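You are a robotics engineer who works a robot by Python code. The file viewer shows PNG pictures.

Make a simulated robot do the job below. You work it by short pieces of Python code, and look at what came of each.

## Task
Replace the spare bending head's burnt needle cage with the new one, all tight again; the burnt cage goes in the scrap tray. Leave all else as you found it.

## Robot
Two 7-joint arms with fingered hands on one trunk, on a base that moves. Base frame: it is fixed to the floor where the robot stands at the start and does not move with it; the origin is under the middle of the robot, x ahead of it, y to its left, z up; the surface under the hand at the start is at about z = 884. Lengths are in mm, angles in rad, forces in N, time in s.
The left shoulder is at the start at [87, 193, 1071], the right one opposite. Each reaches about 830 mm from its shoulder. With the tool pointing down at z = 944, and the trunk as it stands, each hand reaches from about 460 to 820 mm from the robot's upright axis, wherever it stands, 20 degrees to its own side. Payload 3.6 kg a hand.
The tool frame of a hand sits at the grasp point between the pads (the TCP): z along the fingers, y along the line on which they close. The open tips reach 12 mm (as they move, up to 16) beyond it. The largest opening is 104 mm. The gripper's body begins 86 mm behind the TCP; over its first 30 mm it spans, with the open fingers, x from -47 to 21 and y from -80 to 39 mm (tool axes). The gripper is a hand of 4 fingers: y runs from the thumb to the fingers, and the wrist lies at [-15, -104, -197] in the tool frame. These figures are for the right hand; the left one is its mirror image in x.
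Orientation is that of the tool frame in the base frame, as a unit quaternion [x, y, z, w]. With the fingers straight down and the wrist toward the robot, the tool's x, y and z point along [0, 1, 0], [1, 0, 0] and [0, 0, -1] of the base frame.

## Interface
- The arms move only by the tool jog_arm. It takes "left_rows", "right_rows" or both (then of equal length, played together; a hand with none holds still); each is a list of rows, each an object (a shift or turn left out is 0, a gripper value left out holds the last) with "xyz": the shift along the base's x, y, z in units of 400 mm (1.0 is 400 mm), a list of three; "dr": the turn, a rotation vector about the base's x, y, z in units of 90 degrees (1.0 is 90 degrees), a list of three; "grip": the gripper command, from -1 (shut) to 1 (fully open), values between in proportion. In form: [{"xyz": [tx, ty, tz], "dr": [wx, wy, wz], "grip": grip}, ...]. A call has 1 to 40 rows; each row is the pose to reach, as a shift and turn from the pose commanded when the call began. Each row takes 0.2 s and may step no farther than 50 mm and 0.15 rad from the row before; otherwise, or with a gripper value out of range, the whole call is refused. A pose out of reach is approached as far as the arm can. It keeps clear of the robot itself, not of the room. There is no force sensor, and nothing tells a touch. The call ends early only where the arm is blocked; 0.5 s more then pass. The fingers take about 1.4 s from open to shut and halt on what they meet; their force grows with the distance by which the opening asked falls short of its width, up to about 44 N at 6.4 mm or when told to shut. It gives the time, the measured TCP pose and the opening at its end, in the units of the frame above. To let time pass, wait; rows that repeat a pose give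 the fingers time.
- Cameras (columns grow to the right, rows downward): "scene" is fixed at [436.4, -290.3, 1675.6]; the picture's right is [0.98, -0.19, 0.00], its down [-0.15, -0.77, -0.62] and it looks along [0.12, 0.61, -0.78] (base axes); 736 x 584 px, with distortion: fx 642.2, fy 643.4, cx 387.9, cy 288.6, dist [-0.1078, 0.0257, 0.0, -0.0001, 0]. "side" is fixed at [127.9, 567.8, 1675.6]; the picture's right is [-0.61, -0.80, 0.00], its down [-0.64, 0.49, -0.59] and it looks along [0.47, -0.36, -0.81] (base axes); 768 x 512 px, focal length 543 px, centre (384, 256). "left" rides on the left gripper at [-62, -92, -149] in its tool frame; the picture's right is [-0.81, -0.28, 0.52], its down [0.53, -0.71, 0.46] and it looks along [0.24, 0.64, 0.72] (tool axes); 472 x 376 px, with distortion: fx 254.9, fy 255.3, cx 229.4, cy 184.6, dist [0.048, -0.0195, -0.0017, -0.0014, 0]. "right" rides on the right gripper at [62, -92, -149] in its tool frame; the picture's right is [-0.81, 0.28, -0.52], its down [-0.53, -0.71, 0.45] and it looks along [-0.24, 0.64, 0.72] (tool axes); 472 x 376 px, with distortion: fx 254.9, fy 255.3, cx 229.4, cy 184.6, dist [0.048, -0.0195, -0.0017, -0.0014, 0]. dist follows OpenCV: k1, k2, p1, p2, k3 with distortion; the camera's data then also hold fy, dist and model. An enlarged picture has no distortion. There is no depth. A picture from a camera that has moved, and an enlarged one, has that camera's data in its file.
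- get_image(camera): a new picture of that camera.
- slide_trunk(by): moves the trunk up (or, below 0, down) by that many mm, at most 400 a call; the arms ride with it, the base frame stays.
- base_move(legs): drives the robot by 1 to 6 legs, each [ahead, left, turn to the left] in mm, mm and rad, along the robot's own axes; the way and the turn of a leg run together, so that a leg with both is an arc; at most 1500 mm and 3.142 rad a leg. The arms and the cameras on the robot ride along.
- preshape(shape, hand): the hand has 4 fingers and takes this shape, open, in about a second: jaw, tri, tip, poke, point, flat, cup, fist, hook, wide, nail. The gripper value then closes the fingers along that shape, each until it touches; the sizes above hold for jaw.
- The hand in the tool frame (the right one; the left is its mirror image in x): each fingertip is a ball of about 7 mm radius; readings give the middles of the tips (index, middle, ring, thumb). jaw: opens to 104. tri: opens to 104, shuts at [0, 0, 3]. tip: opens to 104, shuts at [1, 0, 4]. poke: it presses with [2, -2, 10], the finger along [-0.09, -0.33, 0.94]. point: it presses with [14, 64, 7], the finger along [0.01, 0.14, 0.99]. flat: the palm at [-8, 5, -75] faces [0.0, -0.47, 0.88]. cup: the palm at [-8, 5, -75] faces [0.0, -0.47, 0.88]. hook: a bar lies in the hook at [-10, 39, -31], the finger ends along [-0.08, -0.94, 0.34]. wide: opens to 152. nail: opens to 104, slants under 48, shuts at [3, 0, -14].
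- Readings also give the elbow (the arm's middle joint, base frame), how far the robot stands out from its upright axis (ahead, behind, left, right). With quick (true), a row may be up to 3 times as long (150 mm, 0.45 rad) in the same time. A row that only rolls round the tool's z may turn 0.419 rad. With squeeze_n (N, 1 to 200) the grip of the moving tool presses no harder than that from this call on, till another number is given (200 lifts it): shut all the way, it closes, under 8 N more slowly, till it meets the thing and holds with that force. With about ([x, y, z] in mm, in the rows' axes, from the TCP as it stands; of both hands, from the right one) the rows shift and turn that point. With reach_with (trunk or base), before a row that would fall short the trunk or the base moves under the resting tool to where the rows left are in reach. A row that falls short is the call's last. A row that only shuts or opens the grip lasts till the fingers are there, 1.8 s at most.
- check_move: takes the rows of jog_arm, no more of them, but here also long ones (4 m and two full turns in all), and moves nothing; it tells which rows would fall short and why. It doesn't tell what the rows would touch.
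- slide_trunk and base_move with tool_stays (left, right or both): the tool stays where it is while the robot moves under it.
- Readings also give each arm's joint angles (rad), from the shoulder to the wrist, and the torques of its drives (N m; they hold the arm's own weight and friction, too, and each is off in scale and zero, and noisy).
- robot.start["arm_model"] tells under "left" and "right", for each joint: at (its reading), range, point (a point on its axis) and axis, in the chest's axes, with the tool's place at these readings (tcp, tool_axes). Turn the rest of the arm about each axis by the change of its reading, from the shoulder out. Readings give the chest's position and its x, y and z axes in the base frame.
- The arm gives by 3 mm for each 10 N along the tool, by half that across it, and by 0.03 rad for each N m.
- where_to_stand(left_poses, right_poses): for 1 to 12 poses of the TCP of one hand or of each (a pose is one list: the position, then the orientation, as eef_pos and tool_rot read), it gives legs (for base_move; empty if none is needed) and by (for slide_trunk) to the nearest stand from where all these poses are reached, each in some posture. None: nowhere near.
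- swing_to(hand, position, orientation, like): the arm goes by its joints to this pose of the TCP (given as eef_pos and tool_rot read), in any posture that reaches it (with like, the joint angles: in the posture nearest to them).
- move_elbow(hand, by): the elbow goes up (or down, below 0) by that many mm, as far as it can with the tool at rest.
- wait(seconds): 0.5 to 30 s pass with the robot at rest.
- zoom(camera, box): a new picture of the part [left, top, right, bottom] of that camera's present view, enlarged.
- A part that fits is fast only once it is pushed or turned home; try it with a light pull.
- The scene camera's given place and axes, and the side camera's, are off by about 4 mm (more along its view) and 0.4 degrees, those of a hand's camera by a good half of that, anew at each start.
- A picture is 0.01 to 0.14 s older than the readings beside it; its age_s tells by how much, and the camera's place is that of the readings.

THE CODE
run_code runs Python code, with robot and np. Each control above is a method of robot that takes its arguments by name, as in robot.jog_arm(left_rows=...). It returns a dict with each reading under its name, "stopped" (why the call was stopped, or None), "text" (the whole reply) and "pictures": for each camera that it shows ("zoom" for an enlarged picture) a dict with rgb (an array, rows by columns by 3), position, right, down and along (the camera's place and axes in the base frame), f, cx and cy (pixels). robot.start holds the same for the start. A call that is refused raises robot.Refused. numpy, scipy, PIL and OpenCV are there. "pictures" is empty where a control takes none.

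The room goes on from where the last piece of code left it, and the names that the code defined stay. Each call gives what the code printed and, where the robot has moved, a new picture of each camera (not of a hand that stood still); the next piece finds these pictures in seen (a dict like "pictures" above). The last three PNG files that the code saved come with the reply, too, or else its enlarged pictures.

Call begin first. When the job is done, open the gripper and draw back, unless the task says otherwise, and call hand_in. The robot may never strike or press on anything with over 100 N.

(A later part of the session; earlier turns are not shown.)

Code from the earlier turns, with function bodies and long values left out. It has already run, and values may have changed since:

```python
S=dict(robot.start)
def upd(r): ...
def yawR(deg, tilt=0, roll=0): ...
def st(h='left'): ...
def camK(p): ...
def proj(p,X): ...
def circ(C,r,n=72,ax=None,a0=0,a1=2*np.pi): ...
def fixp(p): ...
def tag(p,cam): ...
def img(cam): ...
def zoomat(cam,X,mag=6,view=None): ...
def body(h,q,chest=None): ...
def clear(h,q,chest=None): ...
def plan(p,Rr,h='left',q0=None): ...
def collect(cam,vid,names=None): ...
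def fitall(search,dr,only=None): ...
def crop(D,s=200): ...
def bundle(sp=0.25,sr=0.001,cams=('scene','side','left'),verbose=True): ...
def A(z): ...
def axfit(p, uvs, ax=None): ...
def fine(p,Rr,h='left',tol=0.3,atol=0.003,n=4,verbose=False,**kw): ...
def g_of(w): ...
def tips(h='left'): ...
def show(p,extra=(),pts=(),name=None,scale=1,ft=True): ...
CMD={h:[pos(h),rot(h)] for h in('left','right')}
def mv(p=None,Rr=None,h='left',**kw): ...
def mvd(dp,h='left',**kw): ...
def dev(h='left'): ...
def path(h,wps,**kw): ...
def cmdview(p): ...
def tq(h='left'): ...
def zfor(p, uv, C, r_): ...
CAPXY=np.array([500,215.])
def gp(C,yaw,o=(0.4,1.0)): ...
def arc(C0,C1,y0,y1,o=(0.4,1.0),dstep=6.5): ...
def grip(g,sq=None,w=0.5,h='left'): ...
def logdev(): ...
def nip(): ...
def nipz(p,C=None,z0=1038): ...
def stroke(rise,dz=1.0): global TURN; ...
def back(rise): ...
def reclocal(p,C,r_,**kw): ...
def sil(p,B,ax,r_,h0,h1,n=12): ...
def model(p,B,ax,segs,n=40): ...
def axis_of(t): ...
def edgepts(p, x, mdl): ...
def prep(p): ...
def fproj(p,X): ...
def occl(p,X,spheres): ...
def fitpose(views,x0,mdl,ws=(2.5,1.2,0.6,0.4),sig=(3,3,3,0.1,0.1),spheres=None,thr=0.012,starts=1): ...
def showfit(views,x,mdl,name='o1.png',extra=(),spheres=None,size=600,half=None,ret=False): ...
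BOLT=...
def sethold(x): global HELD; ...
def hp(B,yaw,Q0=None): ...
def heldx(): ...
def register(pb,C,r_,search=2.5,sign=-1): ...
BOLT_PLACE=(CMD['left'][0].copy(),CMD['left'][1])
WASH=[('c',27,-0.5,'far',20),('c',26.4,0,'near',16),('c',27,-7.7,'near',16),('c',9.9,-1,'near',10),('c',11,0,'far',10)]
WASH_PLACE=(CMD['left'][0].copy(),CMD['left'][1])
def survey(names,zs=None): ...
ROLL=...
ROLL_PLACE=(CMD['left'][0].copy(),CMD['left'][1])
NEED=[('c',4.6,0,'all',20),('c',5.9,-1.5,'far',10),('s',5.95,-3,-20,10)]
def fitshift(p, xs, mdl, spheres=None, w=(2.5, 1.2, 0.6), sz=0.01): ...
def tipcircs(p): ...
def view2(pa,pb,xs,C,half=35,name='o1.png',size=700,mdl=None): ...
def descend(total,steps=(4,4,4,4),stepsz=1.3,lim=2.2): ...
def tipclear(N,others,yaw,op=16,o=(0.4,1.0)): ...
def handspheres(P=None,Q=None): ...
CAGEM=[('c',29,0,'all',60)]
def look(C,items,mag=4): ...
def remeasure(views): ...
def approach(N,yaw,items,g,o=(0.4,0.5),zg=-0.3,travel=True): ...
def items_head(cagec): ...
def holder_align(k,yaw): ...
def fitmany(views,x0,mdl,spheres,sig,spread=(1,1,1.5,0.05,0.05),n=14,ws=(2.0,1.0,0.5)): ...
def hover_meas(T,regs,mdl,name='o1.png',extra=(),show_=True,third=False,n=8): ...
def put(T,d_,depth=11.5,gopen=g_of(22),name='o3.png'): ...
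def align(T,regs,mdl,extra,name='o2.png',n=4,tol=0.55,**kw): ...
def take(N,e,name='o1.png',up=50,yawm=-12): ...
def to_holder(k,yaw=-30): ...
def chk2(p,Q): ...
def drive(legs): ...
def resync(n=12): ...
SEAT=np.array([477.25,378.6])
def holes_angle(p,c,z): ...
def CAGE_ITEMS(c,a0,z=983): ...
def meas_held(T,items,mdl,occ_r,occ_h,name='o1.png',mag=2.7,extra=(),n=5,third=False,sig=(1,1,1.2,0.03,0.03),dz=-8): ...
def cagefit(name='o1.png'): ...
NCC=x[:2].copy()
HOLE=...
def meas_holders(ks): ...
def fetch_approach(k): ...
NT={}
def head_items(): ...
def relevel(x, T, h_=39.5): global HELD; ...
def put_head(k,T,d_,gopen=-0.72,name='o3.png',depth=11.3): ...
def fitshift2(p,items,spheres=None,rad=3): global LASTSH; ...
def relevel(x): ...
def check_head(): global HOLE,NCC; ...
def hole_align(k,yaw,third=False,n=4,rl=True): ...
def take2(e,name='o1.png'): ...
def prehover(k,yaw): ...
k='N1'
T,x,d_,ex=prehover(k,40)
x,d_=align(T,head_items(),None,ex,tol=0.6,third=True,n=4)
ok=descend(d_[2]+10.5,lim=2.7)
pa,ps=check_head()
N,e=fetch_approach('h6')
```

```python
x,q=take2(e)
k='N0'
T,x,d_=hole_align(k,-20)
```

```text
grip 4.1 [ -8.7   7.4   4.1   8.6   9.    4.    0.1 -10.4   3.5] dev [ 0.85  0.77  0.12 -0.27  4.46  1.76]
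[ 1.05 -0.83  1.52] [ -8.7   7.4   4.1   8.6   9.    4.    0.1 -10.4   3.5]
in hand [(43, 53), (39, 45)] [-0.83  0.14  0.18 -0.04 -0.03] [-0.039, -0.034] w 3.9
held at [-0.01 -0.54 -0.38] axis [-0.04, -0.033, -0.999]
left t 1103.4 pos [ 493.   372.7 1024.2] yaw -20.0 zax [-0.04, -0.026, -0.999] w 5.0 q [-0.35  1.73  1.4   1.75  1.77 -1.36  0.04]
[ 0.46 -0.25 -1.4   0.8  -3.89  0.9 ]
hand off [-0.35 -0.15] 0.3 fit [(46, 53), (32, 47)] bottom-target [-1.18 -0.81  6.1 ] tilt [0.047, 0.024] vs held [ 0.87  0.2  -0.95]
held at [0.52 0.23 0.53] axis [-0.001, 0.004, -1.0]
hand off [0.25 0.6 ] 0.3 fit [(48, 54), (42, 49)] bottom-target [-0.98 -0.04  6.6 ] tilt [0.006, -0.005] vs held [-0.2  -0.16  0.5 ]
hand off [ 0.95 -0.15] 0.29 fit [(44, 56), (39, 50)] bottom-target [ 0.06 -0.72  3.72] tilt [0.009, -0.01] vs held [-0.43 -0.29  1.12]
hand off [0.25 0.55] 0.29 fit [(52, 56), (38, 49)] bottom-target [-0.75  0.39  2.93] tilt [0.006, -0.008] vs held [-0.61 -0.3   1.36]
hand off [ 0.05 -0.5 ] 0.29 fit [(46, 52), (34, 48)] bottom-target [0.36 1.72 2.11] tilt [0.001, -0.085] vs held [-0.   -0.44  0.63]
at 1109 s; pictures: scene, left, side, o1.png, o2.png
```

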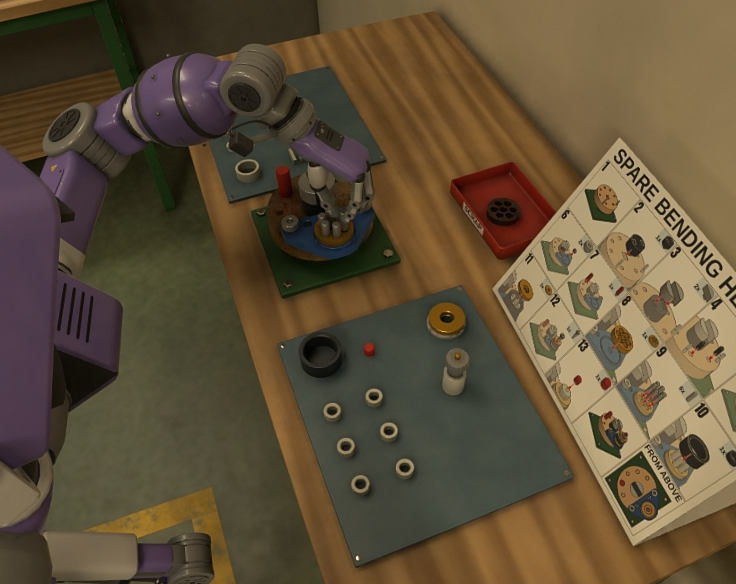

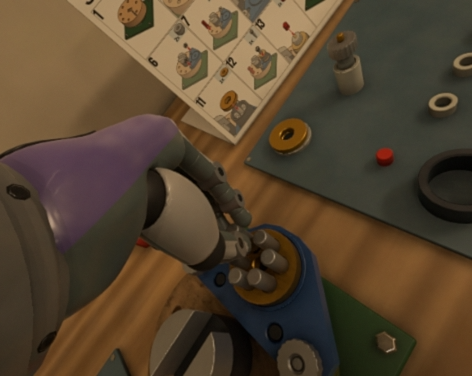

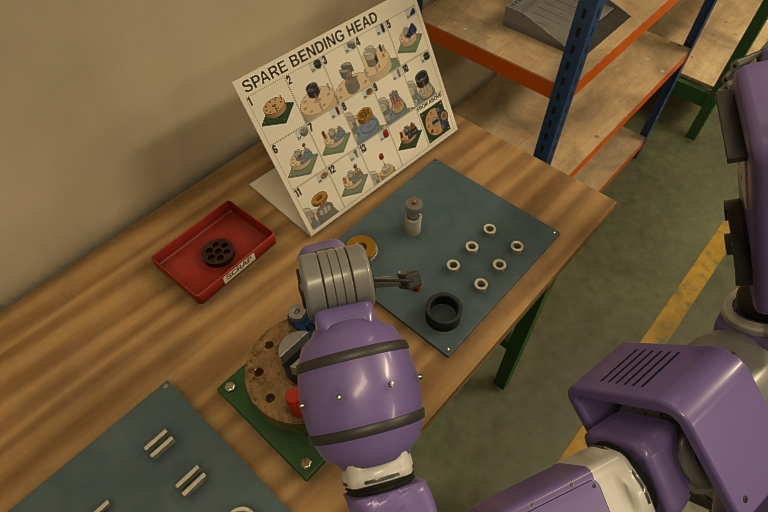

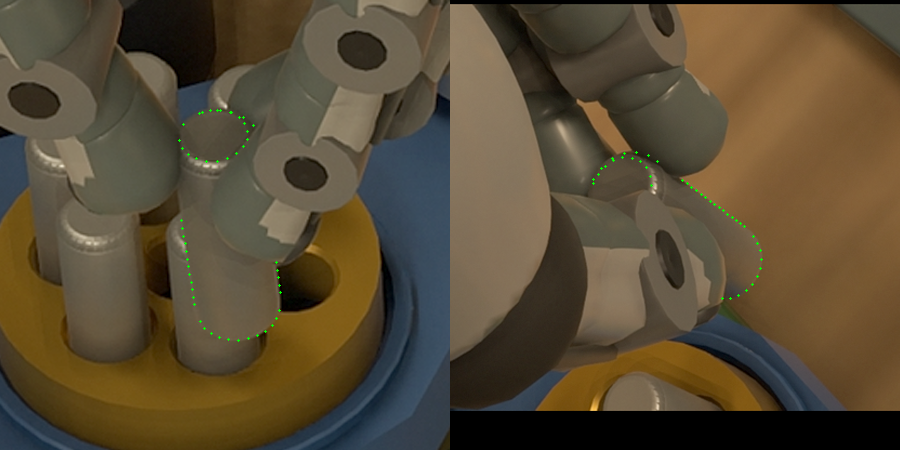

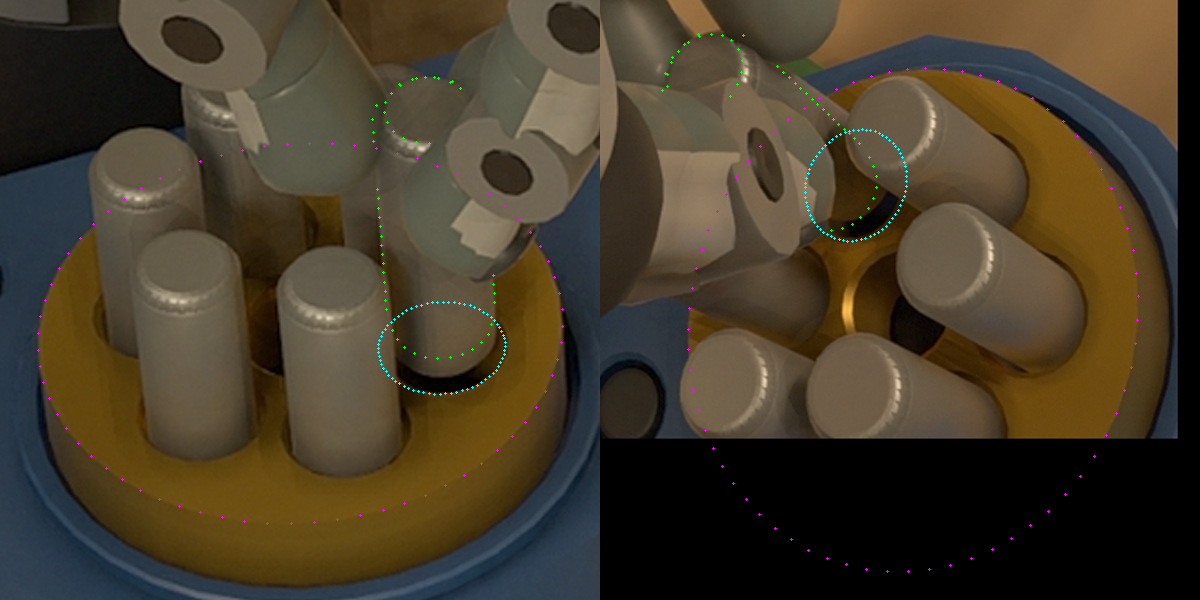

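```python
ex=[circ(np.r_[NCC,983],29),circ(T,7)]
HELD=(HELD[0]+CMD['left'][1].inv().apply([-0.45,-0.3,1.1]),HELD[1])
x,d_=hover_meas(T,head_items(),None,extra=ex,name='o2.png',n=24)
print(dev())
```

```text
hand off [ 0.05 -0.5 ] 0.29 fit [(41, 53), (35, 47)] bottom-target [ 0.02 -0.82  1.63] tilt [0.011, -0.007] vs held [ 0.48  0.15 -0.81]
[ 0.41 -0.83  0.63 -2.95  3.77  0.95]
at 1110 s; pictures: scene, side, o2.png
```

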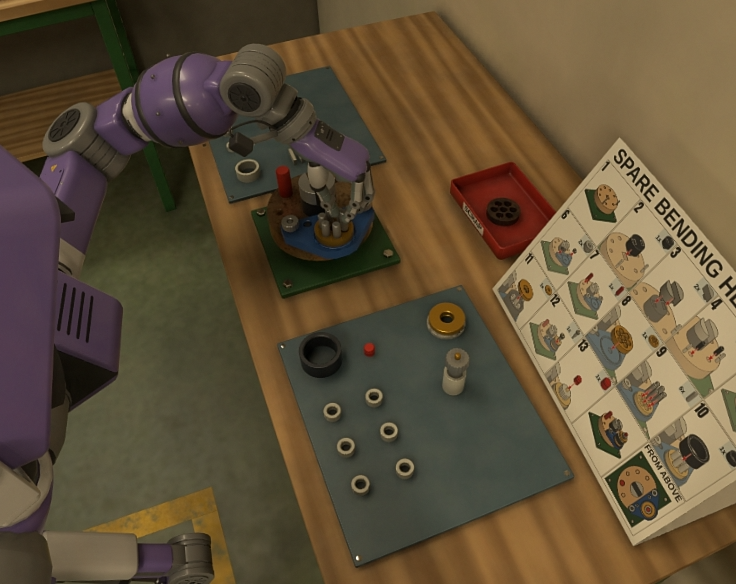

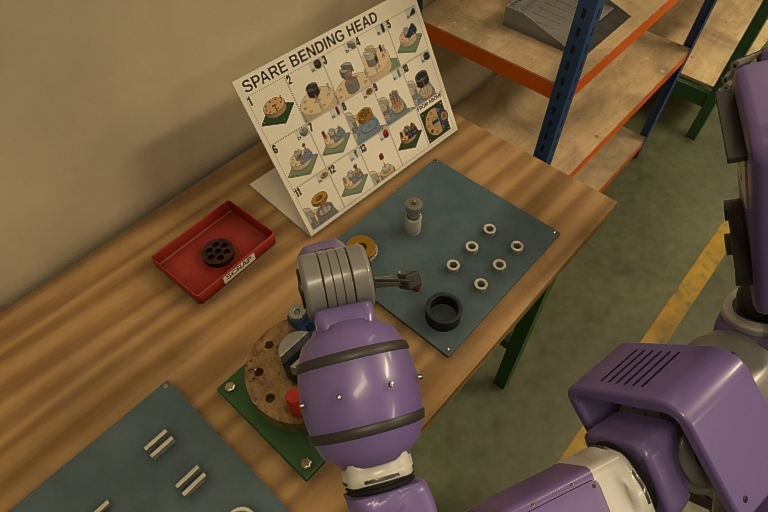

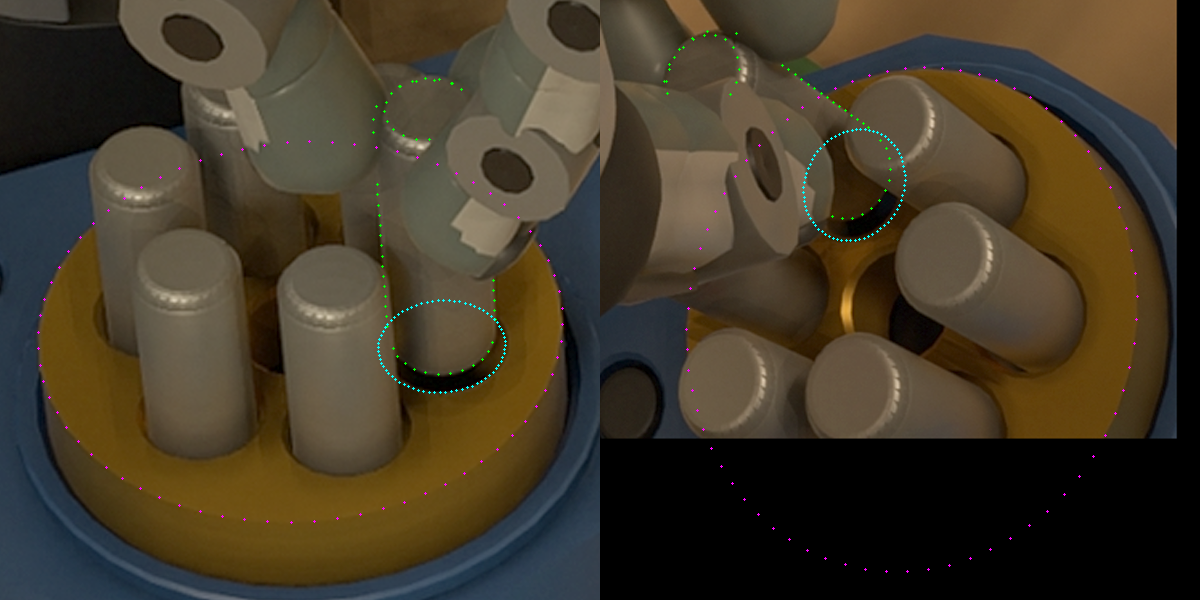

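```python
mvd((0,0.5,-0.5),step=1)
ok=descend(d_[2]+10,lim=2.2); print(ok)
x,d2=hover_meas(T,head_items(),None,extra=ex,name='o3.png',n=6)
```

```text
down 4 [ 0.51 -0.43  0.83] [ -8.7   7.4   4.1   8.8   8.3   4.3   0.7 -11.8   3.4]
  down 8 [1.11 0.07 1.63] [ -8.7   7.4   4.1   8.8   8.3   4.3   0.7 -11.8   3.4]
  down 11.6 [ 1.91  0.27 -0.04] [ -8.7   7.4   4.1   8.8   8.3   4.3   0.7 -11.8   3.4]
True
hand off [0.05 0.3 ] 0.29 fit [(42, 55), (35, 48)] bottom-target [ 1.15  1.05 -9.54] tilt [-0.029, -0.031] vs held [ 0.15 -0.15  0.11]
at 1114 s; pictures: scene, left, side, o3.png
```

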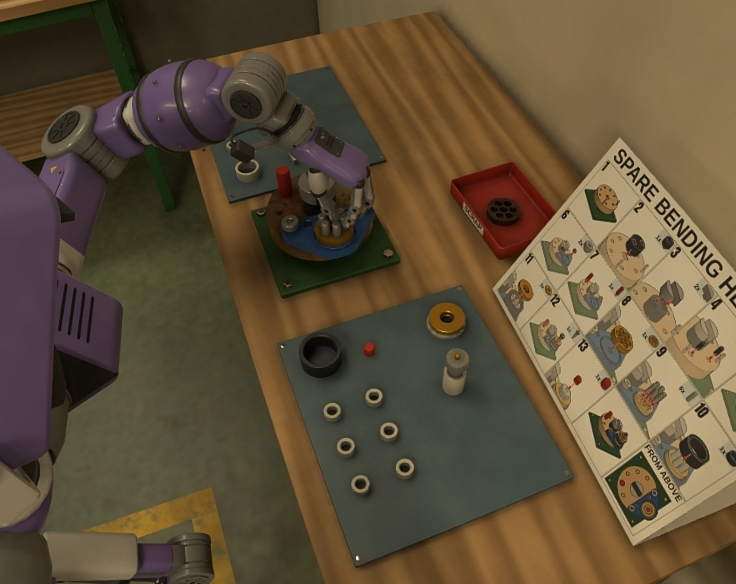

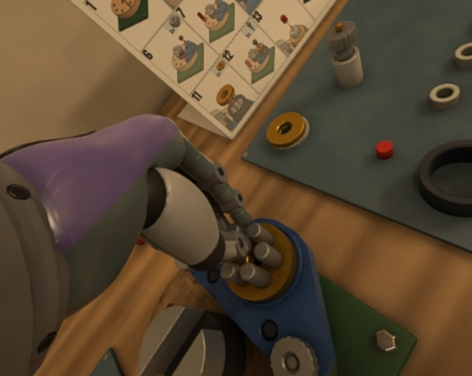

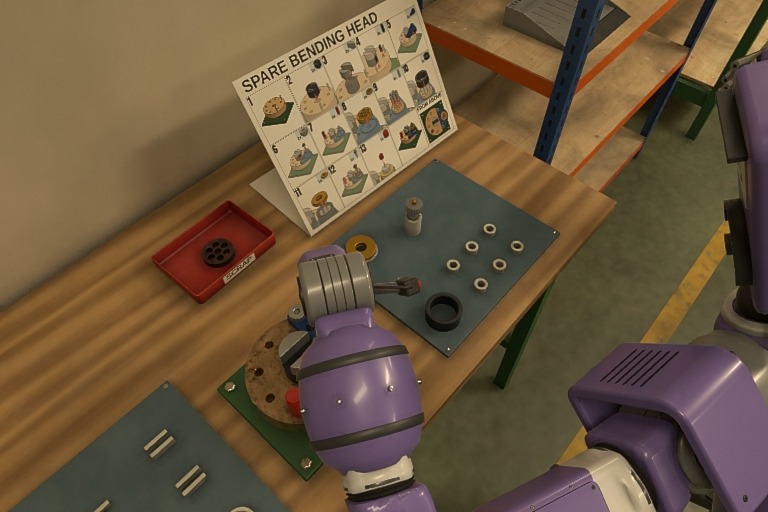

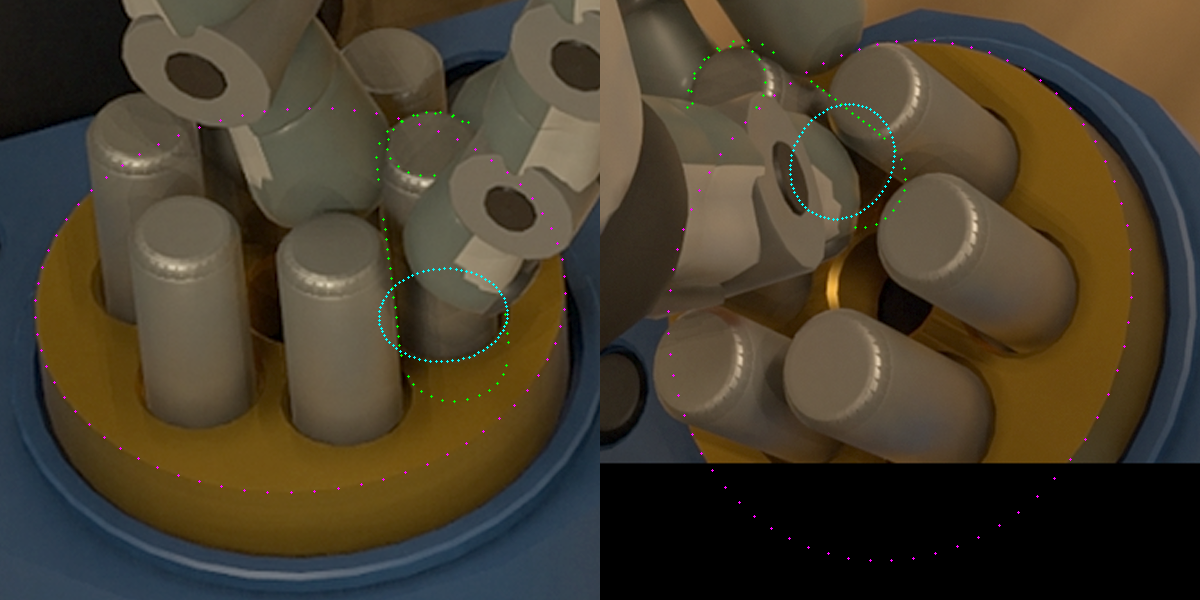

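```python
mvd((0,0,-1.0),step=1)
grip(-0.73,w=0.8); print(tips()[[0,1,3]].ravel())
mvd((0,0,14),step=2); mvd((0,0,40),step=10)
NT[k]=np.r_[T[:2],1007.3,0,0]
pa=zoomat('scene',A(995))
mv((490,215,1065),yawR(0),step=25); ps=zoomat('side',A(995))
x,q=fitpose([pa,ps],np.r_[NCC,983,0,0],[('c',29,0,'all',60)],sig=(1,1,0.2,.002,.002),ws=(1.5,0.8,0.4)); print(x[:2]-SEAT,q)
for kk in NT:
    NT[kk],q=fitpose([pa,ps],np.r_[HOLE[kk][:2],1007.3,0,0],NEED,ws=(1.5,0.8,0.4),sig=(1,1,1,0.03,0.03),starts=3); print(kk,NT[kk][:3]-HOLE[kk],q, np.hypot(*(NT[kk][:2]-SEAT)))
view2(pa,ps,list(NT.values()),A(995),size=600,name='o1.png')
print(ROLL,ROLL_PLACE,WASH,WASH_PLACE,BOLT,BOLT_PLACE,CAPXY)
```

```text
grip 13.1 [ -8.3  14.3   3.5   8.5  14.2   4.    0.8 -14.5   2.7] dev [ 0.31 -0.53  0.66 -2.95  3.77  0.95]
[ -8.3  14.3   3.5   8.5  14.2   4.    0.8 -14.5   2.7]
[-0.16  0.33] [(51, 60), (47, 60)]
N5 [ 0.04 -0.32 24.48] [(39, 50), (39, 50)] 16.082638547145592
N4 [ 0.05 -0.81 24.33] [(42, 50), (43, 50)] 16.415451086233944
N2 [ 0.25 -0.17 24.1 ] [(42, 50), (41, 50)] 15.915186762939227
N3 [-0.83  0.02 24.45] [(45, 50), (32, 50)] 16.47057857072686
N1 [ 0.1  -0.06 24.4 ] [(41, 50), (34, 50)] 16.10500943918444
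N0 [-0.18  0.29 24.32] [(44, 50), (42, 50)] 15.502971234686923
[('c', 29.9, -0.7, 'far', 20), ('c', 29.2, 0, 'near', 16), ('c', 23.5, 0, 'far', 16), ('c', 29.9, -27.7, 'near', 16), ('s', 29.9, -3, -25, 8)] (array([428.98, 215.34, 909.2 ]), Rotation.from_matrix(array([[ 0.64,  0.77,  0.  ],
                            [ 0.77, -0.64,  0.  ],
                            [ 0.  ,  0.  , -1.  ]]))) [('c', 27, -0.5, 'far', 20), ('c', 26.4, 0, 'near', 16), ('c', 27, -7.7, 'near', 16), ('c', 9.9, -1, 'near', 10), ('c', 11, 0, 'far', 10)] (array([621.35, 242.4 , 902.94]), Rotation.from_matrix(array([[-0.  ,  1.  , -0.01],
                            [ 1.  , -0.  , -0.  ],
                            [-0.  , -0.01, -1.  ]]))) [('c', 15.6, 0, 'all', 30), ('c', 15.6, -14, 'near', 12), ('s', 9.5, -26, -46, 10), ('c', 9.5, -49, 'near', 10), ('s', 5.9, -57, -69, 8), ('c', 5.3, -72.5, 'near', 8), ('s', 3.8, 1.5, 6.5, 4), ('c', 3.8, 0, 'near', 6)] (array([603.87, 138.34, 958.28]), Rotation.from_matrix(array([[ 0.17,  0.98,  0.  ],
                            [ 0.98, -0.17, -0.02],
                            [-0.02,  0.01, -1.  ]]))) [500. 215.]
at 1121 s; pictures: scene, left, side, o1.png
```

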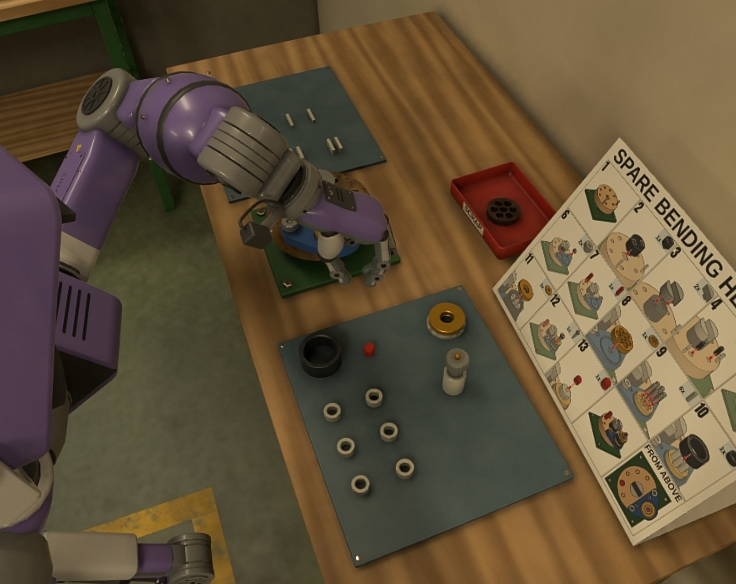

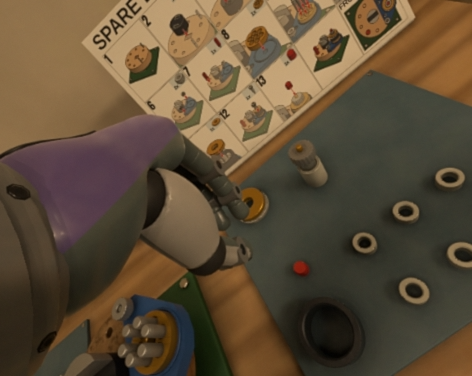

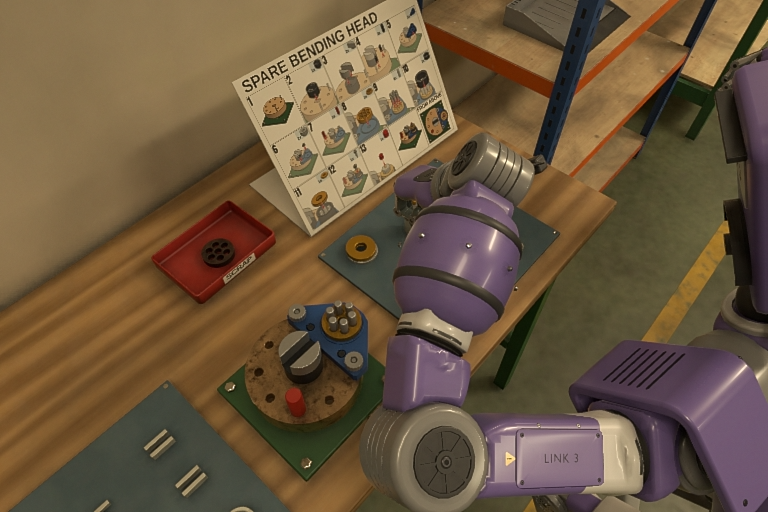

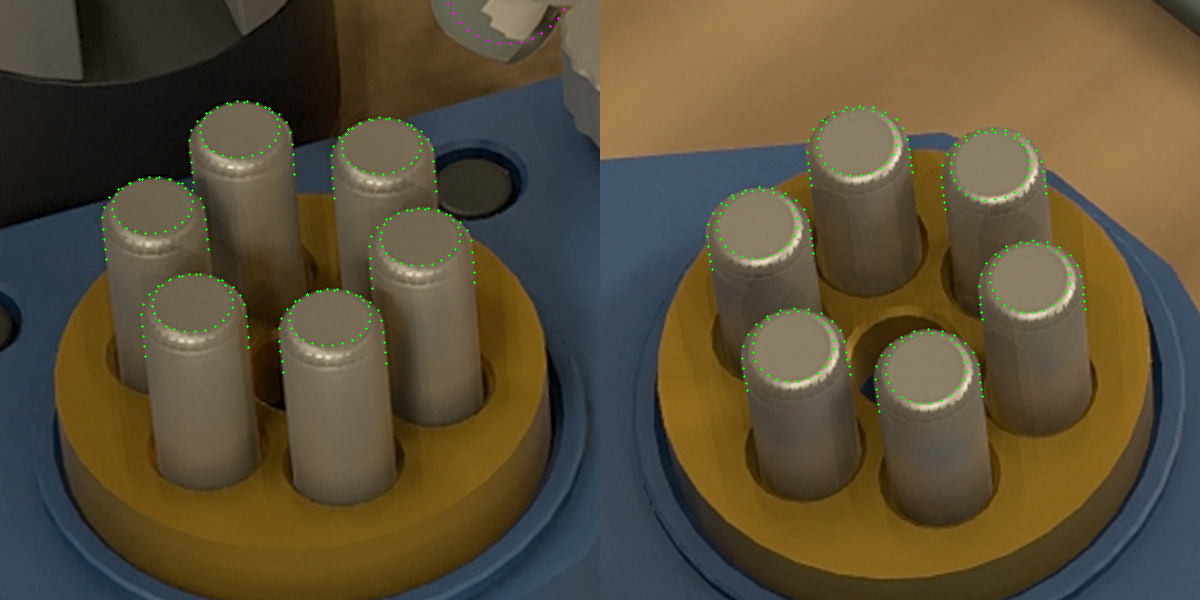

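```python
C=np.array([430,215,916.])
pa=zoomat('scene',C-[0,0,10]); pb=cmdview(zoomat('left',C-[0,0,10],3))
x,q=fitpose([pa],np.r_[C,0,0],ROLL,sig=(3,3,0.05,.001,.001),starts=3); print(x,q)
RX=x.copy()
showfit([pa,pb],x,ROLL,size=600,name='o1.png')
for yw in(-40,-20,0): print(yw,plan(*gp(np.r_[x[:2],909.3],yw,(0,0))))
```

```text
[429.82 214.36 916.     0.    -0.  ] [(63, 84)]
-40 {'err': np.float64(0.0), 'margin': np.float64(0.19), 'clear': (np.float64(80.3), 'table', 12)}
-20 {'err': np.float64(0.1), 'margin': np.float64(0.08), 'clear': (np.float64(80.3), 'table', 12)}
0 {'err': np.float64(0.1), 'margin': np.float64(0.01), 'clear': (np.float64(80.3), 'table', 12)}
at 1121 s; pictures: o1.png
```

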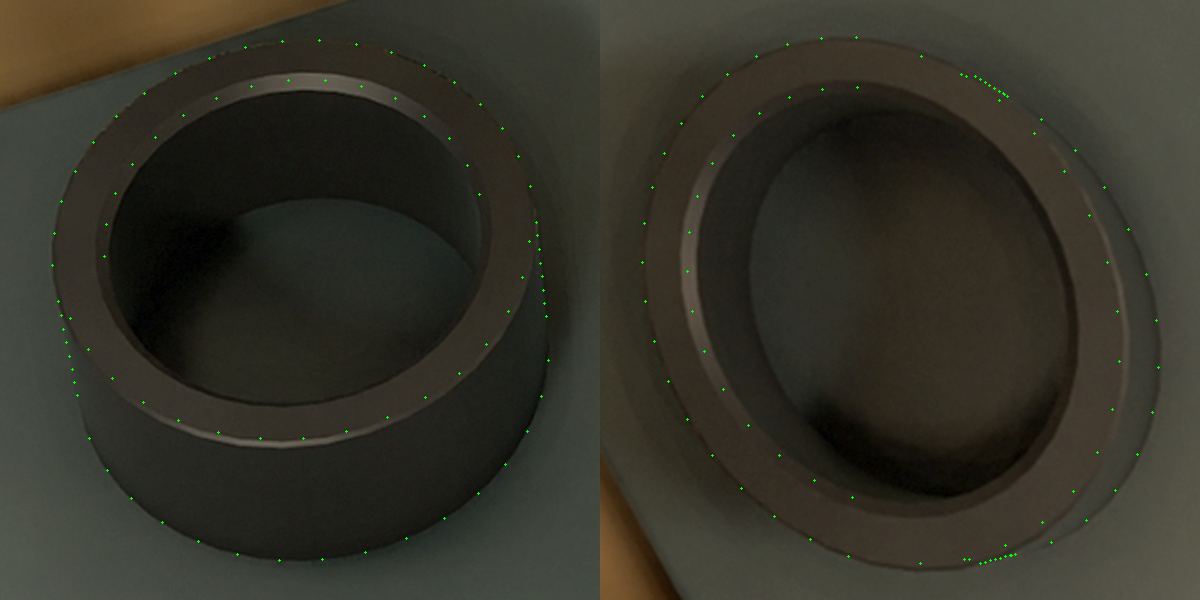

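```python
grip(g_of(78),10,w=0)
RC_=np.r_[RX[:2],909.3]; o_=(0,1.2)
path('left',[gp(np.r_[RC_[:2],1040],-40,o_)+(25,),gp(RC_+[0,0,50],-40,o_)+(15,),gp(RC_+[0,0,28],-40,o_)+(6,)]); mv(*gp(RC_+[0,0,22],-40,o_),step=2)
items=[(RX,ROLL)]
pa,pb,e=look(RX[:3],items,mag=2.5)
mv(*gp(RC_+[0,0,8]-0.7*e,-40,o_),step=3); mv(*gp(RC_-0.7*e,-40,o_),step=2)
pa,pb,e2=look(RX[:3],items,mag=2.5); print(e2-0.7*e)
view2(pa,pb,[RX],RX[:3],half=55,size=600,mdl=ROLL)
```

```text
grip 79.8 [ -9.4  46.5   3.9   8.8  45.2   5.1   0.7 -46.8   3.9] dev [ 0.3  -0.7   0.4   2.83  0.   -7.07]
hand off its command by [-0.45  0.4 ] 0.221 79 dev [-0.2  -0.23 -0.3 ]
hand off its command by [0.05 0.5 ] 0.215 64 dev [0.49 0.05 0.2 ]
[0.36 0.22 0.  ]
at 1130 s; pictures: scene, left, side, o1.png
```

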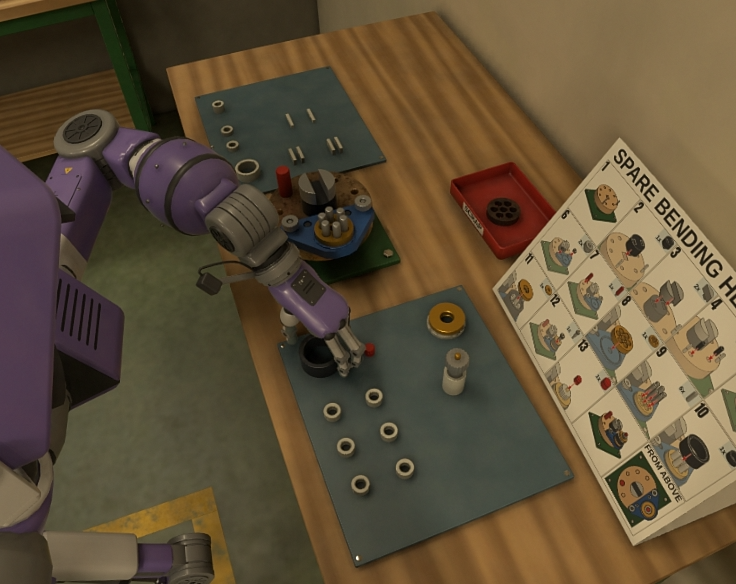

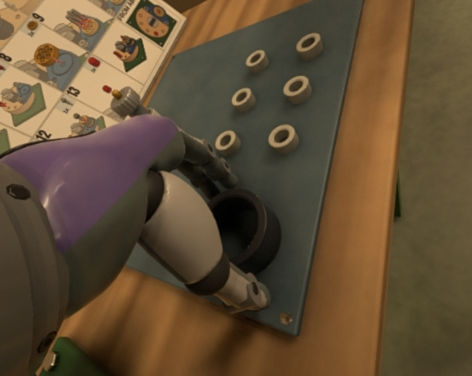

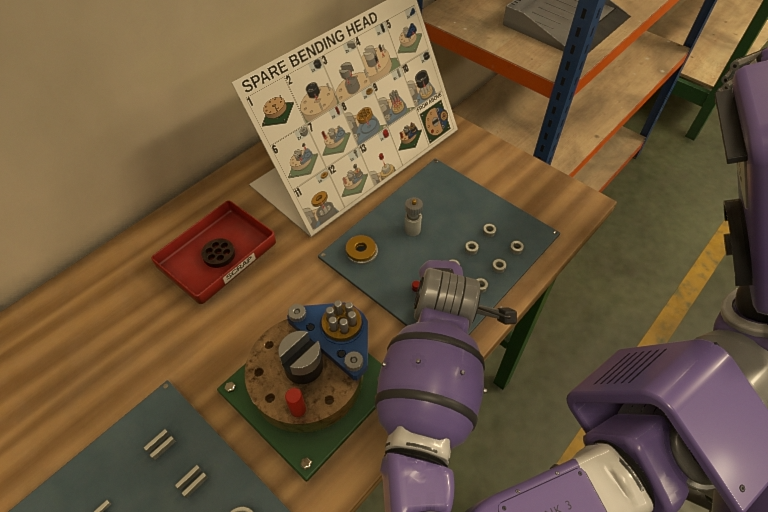

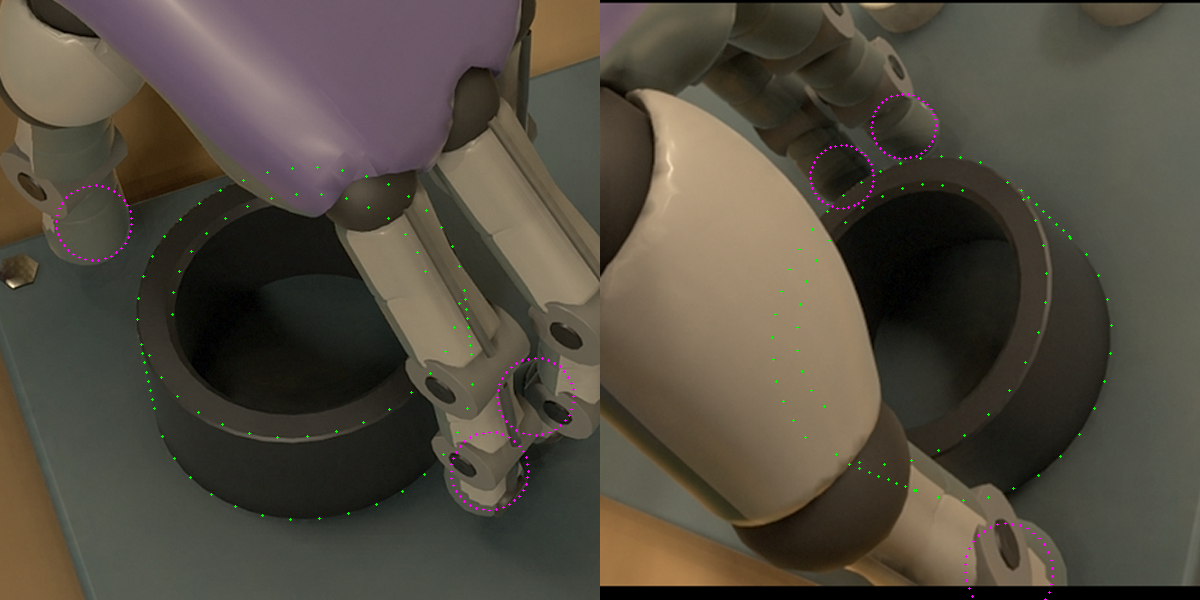

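```python
grip(-1,10,w=1.0)
mvd((0,0,12),step=3); print(dev()[:3],tips()[[0,1,3]].ravel())
P=CMD['left'][0]
path('left',[(np.r_[P[:2],960],None,10),(np.r_[P[:2],1065],None,22),(np.array([470,300,1070.]),yawR(-10),20)]); mvd((0,0,-3),step=1.5); upd(robot.wait(seconds=0.5))
P,Q=CMD['left']; x0=np.r_[P+Q.apply([0,1.2,-6.7]),0,0]
pa=zoomat('scene',x0[:3]-[0,0,10]); pb=cmdview(zoomat('left',x0[:3]-[0,0,10],2.5)); hs=handspheres()
_,x,q=fitmany([pa,pb],x0,ROLL,hs,(1.5,1.5,1,0.03,0.03),spread=(.7,.7,.7,.015,.015),n=8)[0]; print('in hand',q,x-x0,np.round(x[3:],3).tolist(),'w',S['left_width'])
showfit([pa,pb],x,ROLL,spheres=hs,size=650,name='o1.png')
```

```text
grip 52.8 [ -8.7  33.    3.9   8.3  33.7   4.3   0.2 -36.3   3. ] dev [ 0.49 -0.05  0.2   0.12  4.47 -3.52]
[-0.41 -0.55 -0.9 ] [ -8.7  33.    3.9   8.3  33.7   4.3   0.2 -36.3   3. ]
in hand [(46, 79), (30, 55)] [-2.81 -0.12  1.29 -0.   -0.01] [-0.003, -0.006] w 52.5
at 1139 s; pictures: scene, left, side, o1.png
```

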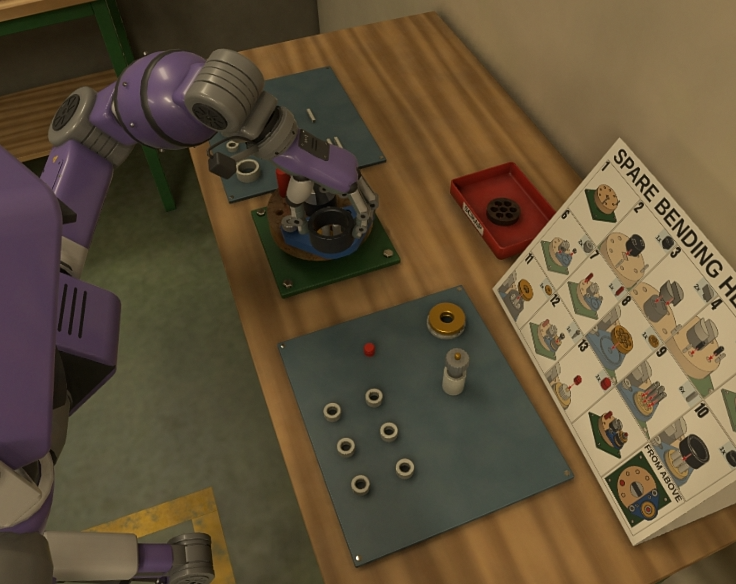

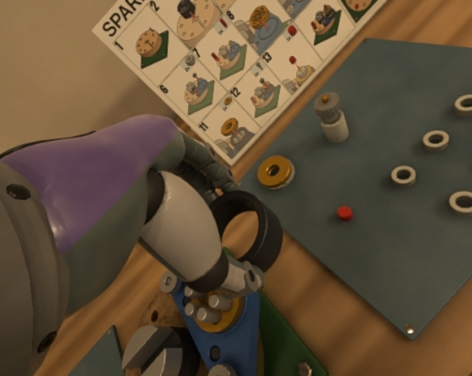

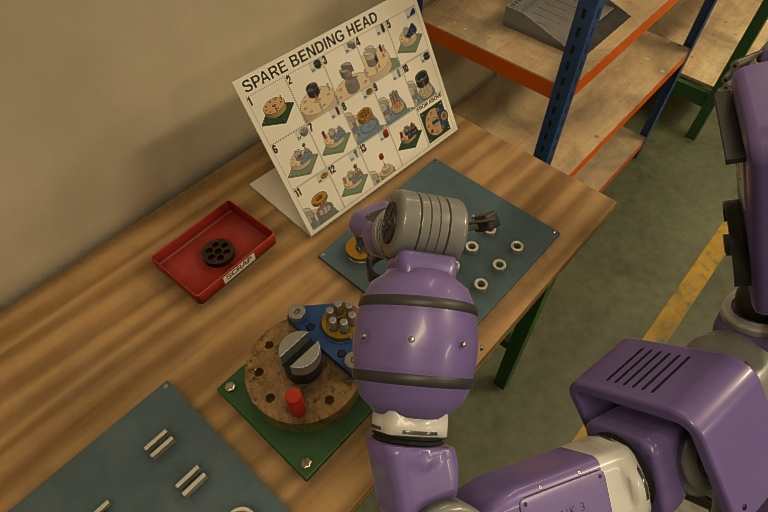

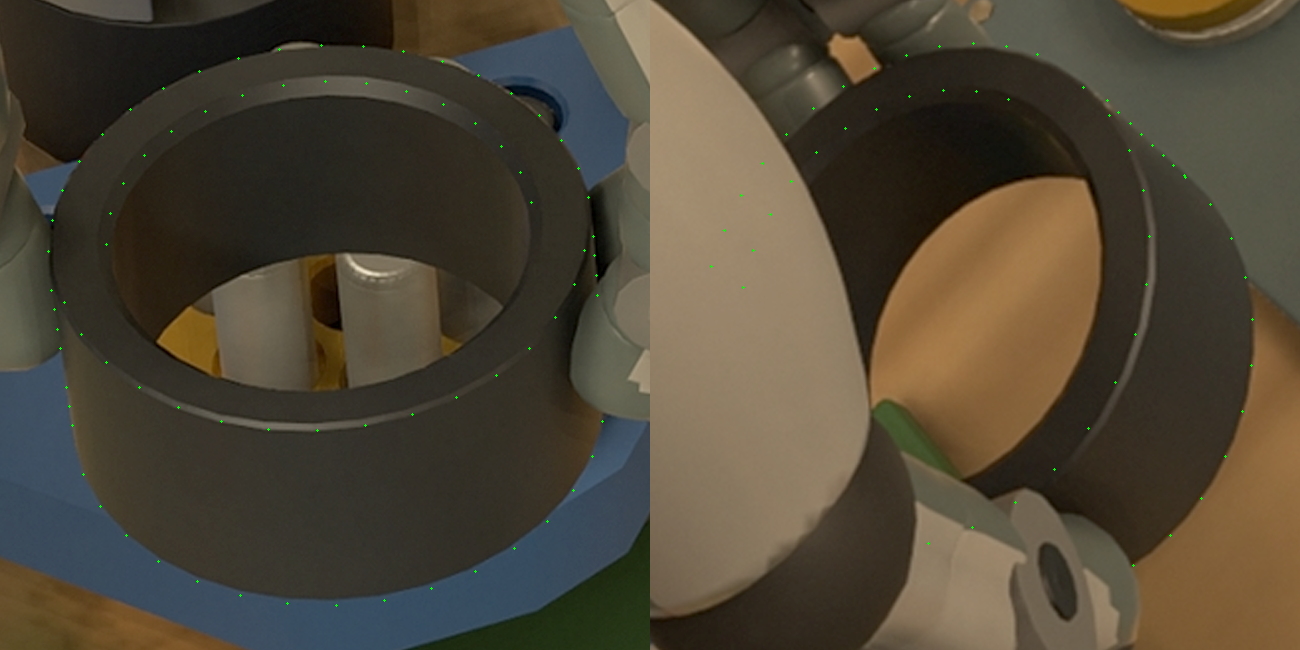

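```python
ROLL2=[('c',29.9,-0.7,'far',28),('c',29.2,0,'near',20),('c',29.9,-27.5,'near',24),('s',29.9,-3,-25,10),('c',24.1,0,'near',16),('c',24.1,0,'far',16)]
_,x,q=fitmany([pa,pb],x,ROLL2,hs,(1.5,1.5,1,0.03,0.03),spread=(.7,.7,.7,.015,.015),n=6)[0]; print(q,x-x0,np.round(x[3:],3).tolist())
xs=x.copy(); xs[3:]*=0.5; sethold(xs)
TR=np.r_[np.mean([v[:2] for v in NT.values()],0),1011.0]; print(TR)
path('left',[hp(TR+[0,0,65],0)+(15,),hp(TR+[0,0,45],0)+(6,)]); mv(*hp(TR+[0,0,35],0),step=2.5); st()
hitems=[(np.r_[NCC,983,0,0],CAGEM+[('c',29,-9,'near',16)])]+[(v,NEED) for v in NT.values()]
exr=[circ(np.r_[NCC,983],29)]
x,d_=meas_held(TR,hitems,ROLL2,26.5,(3,10,17,24),extra=exr,mag=2.3,dz=-25)
```

```text
[(107, 118), (37, 80)] [-2.87  0.26  1.43 -0.    0.01] [-0.003, 0.014]
held at [-0.24 -1.67 -8.13] axis [0.007, -0.003, -1.0]
[ 477.01  378.7  1011.  ]
left t 1142.0 pos [ 480.7  379.  1037.4] yaw -0.2 zax [-0.007, 0.004, -1.0] w 52.2 q [-0.21  1.7   1.33  1.92  1.54 -1.45  0.47]
hand off [0.8 0.2] 0.34 49 fit [(101, 113), (54, 84)] top-target [ 1.56 -0.11 33.41] tilt [0.008, -0.003] vs held [ 0.76 -0.31 -1.59]
at 1143 s; pictures: scene, left, side, o1.png
```

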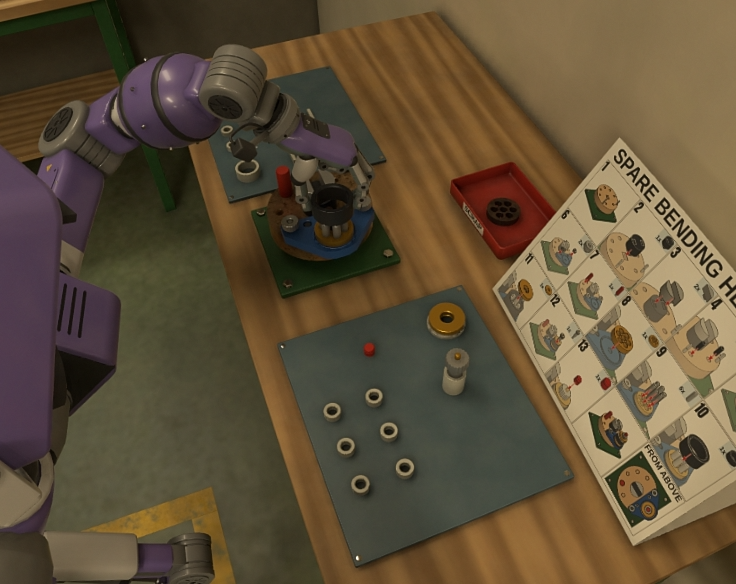

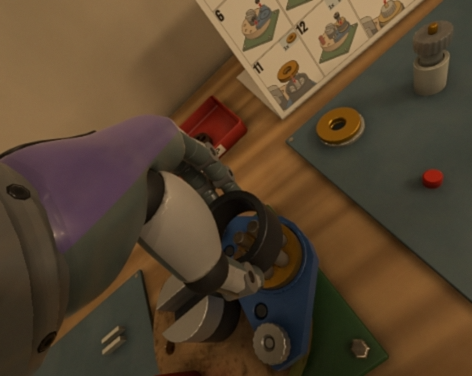

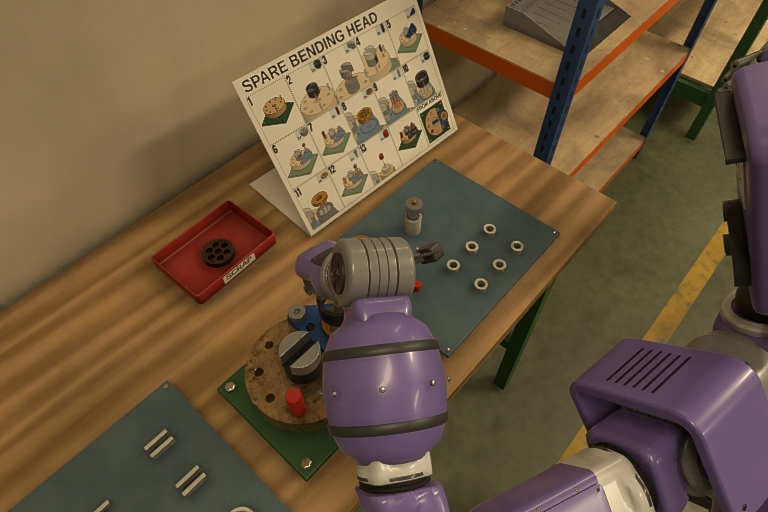

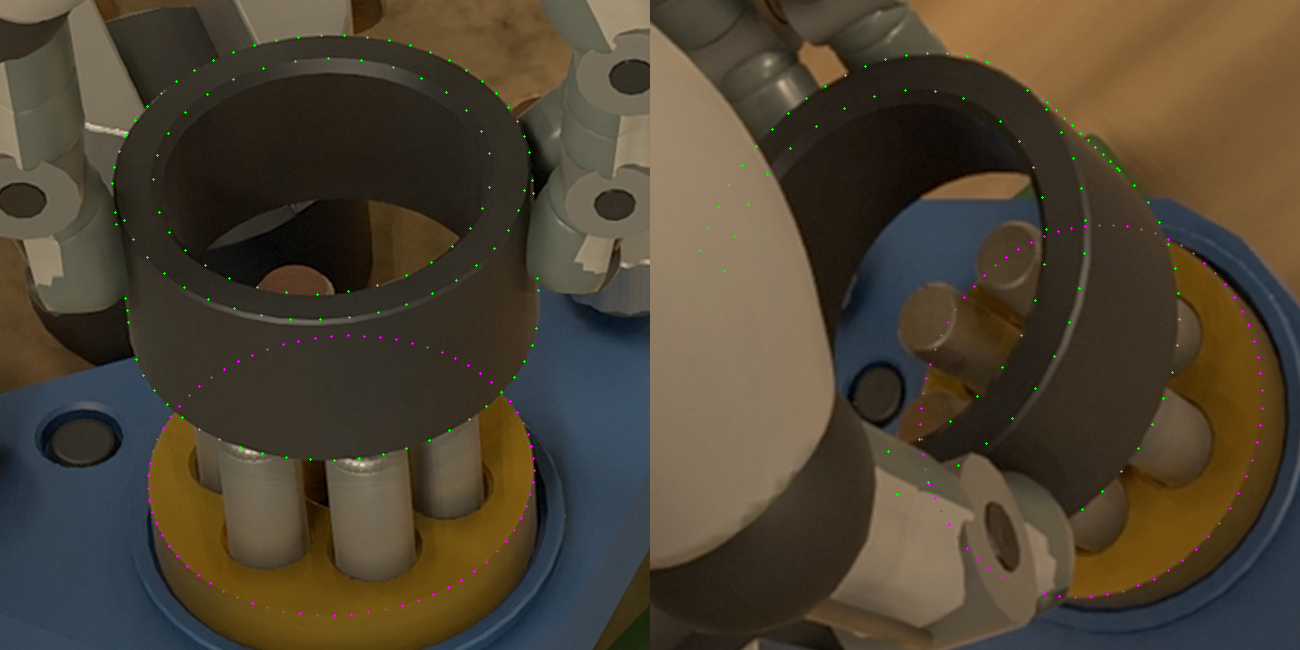

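```python
sethold(np.r_[x[:3]+LASTSH,x[3:]*0.5])
for i in range(4):
    mvd((-0.7*d_[0],-0.7*d_[1],-max(0,min(4,d_[2]-24.4-2.5))),step=1)
    x,d_=meas_held(TR,hitems,ROLL2,26.5,(3,10,17,24),extra=exr,mag=2.3,dz=-25)
    if np.hypot(*d_[:2])<0.5 and d_[2]<28: break
print(dev())
```

```text
held at [-0.56 -0.91 -6.55] axis [0.006, 0.001, -1.0]
hand off [0.75 0.65] 0.32 39 fit [(100, 112), (59, 84)] top-target [ 0.26  0.36 29.72] tilt [0.008, -0.003] vs held [-0.16 -0.06  0.31]
hand off [3.1 3.1] 0.32 37 fit [(30, 112), (58, 84)] top-target [ 2.54  2.56 26.92] tilt [0.014, -0.005] vs held [-0.05 -0.06  0.33]
hand off [0.55 0.75] 0.31 33 fit [(91, 110), (63, 84)] top-target [-2.09 -1.56 26.92] tilt [-0.003, -0.025] vs held [-0.35 -0.03  0.36]
hand off [0.45 0.5 ] 0.32 36 fit [(98, 110), (61, 84)] top-target [-0.76 -0.97 26.65] tilt [-0.004, -0.048] vs held [-0.38 -0.28  0.1 ]
[ 1.43 -0.42  0.6  -1.2   5.83 -2.81]
at 1149 s; pictures: scene, left, side, o1.png
```

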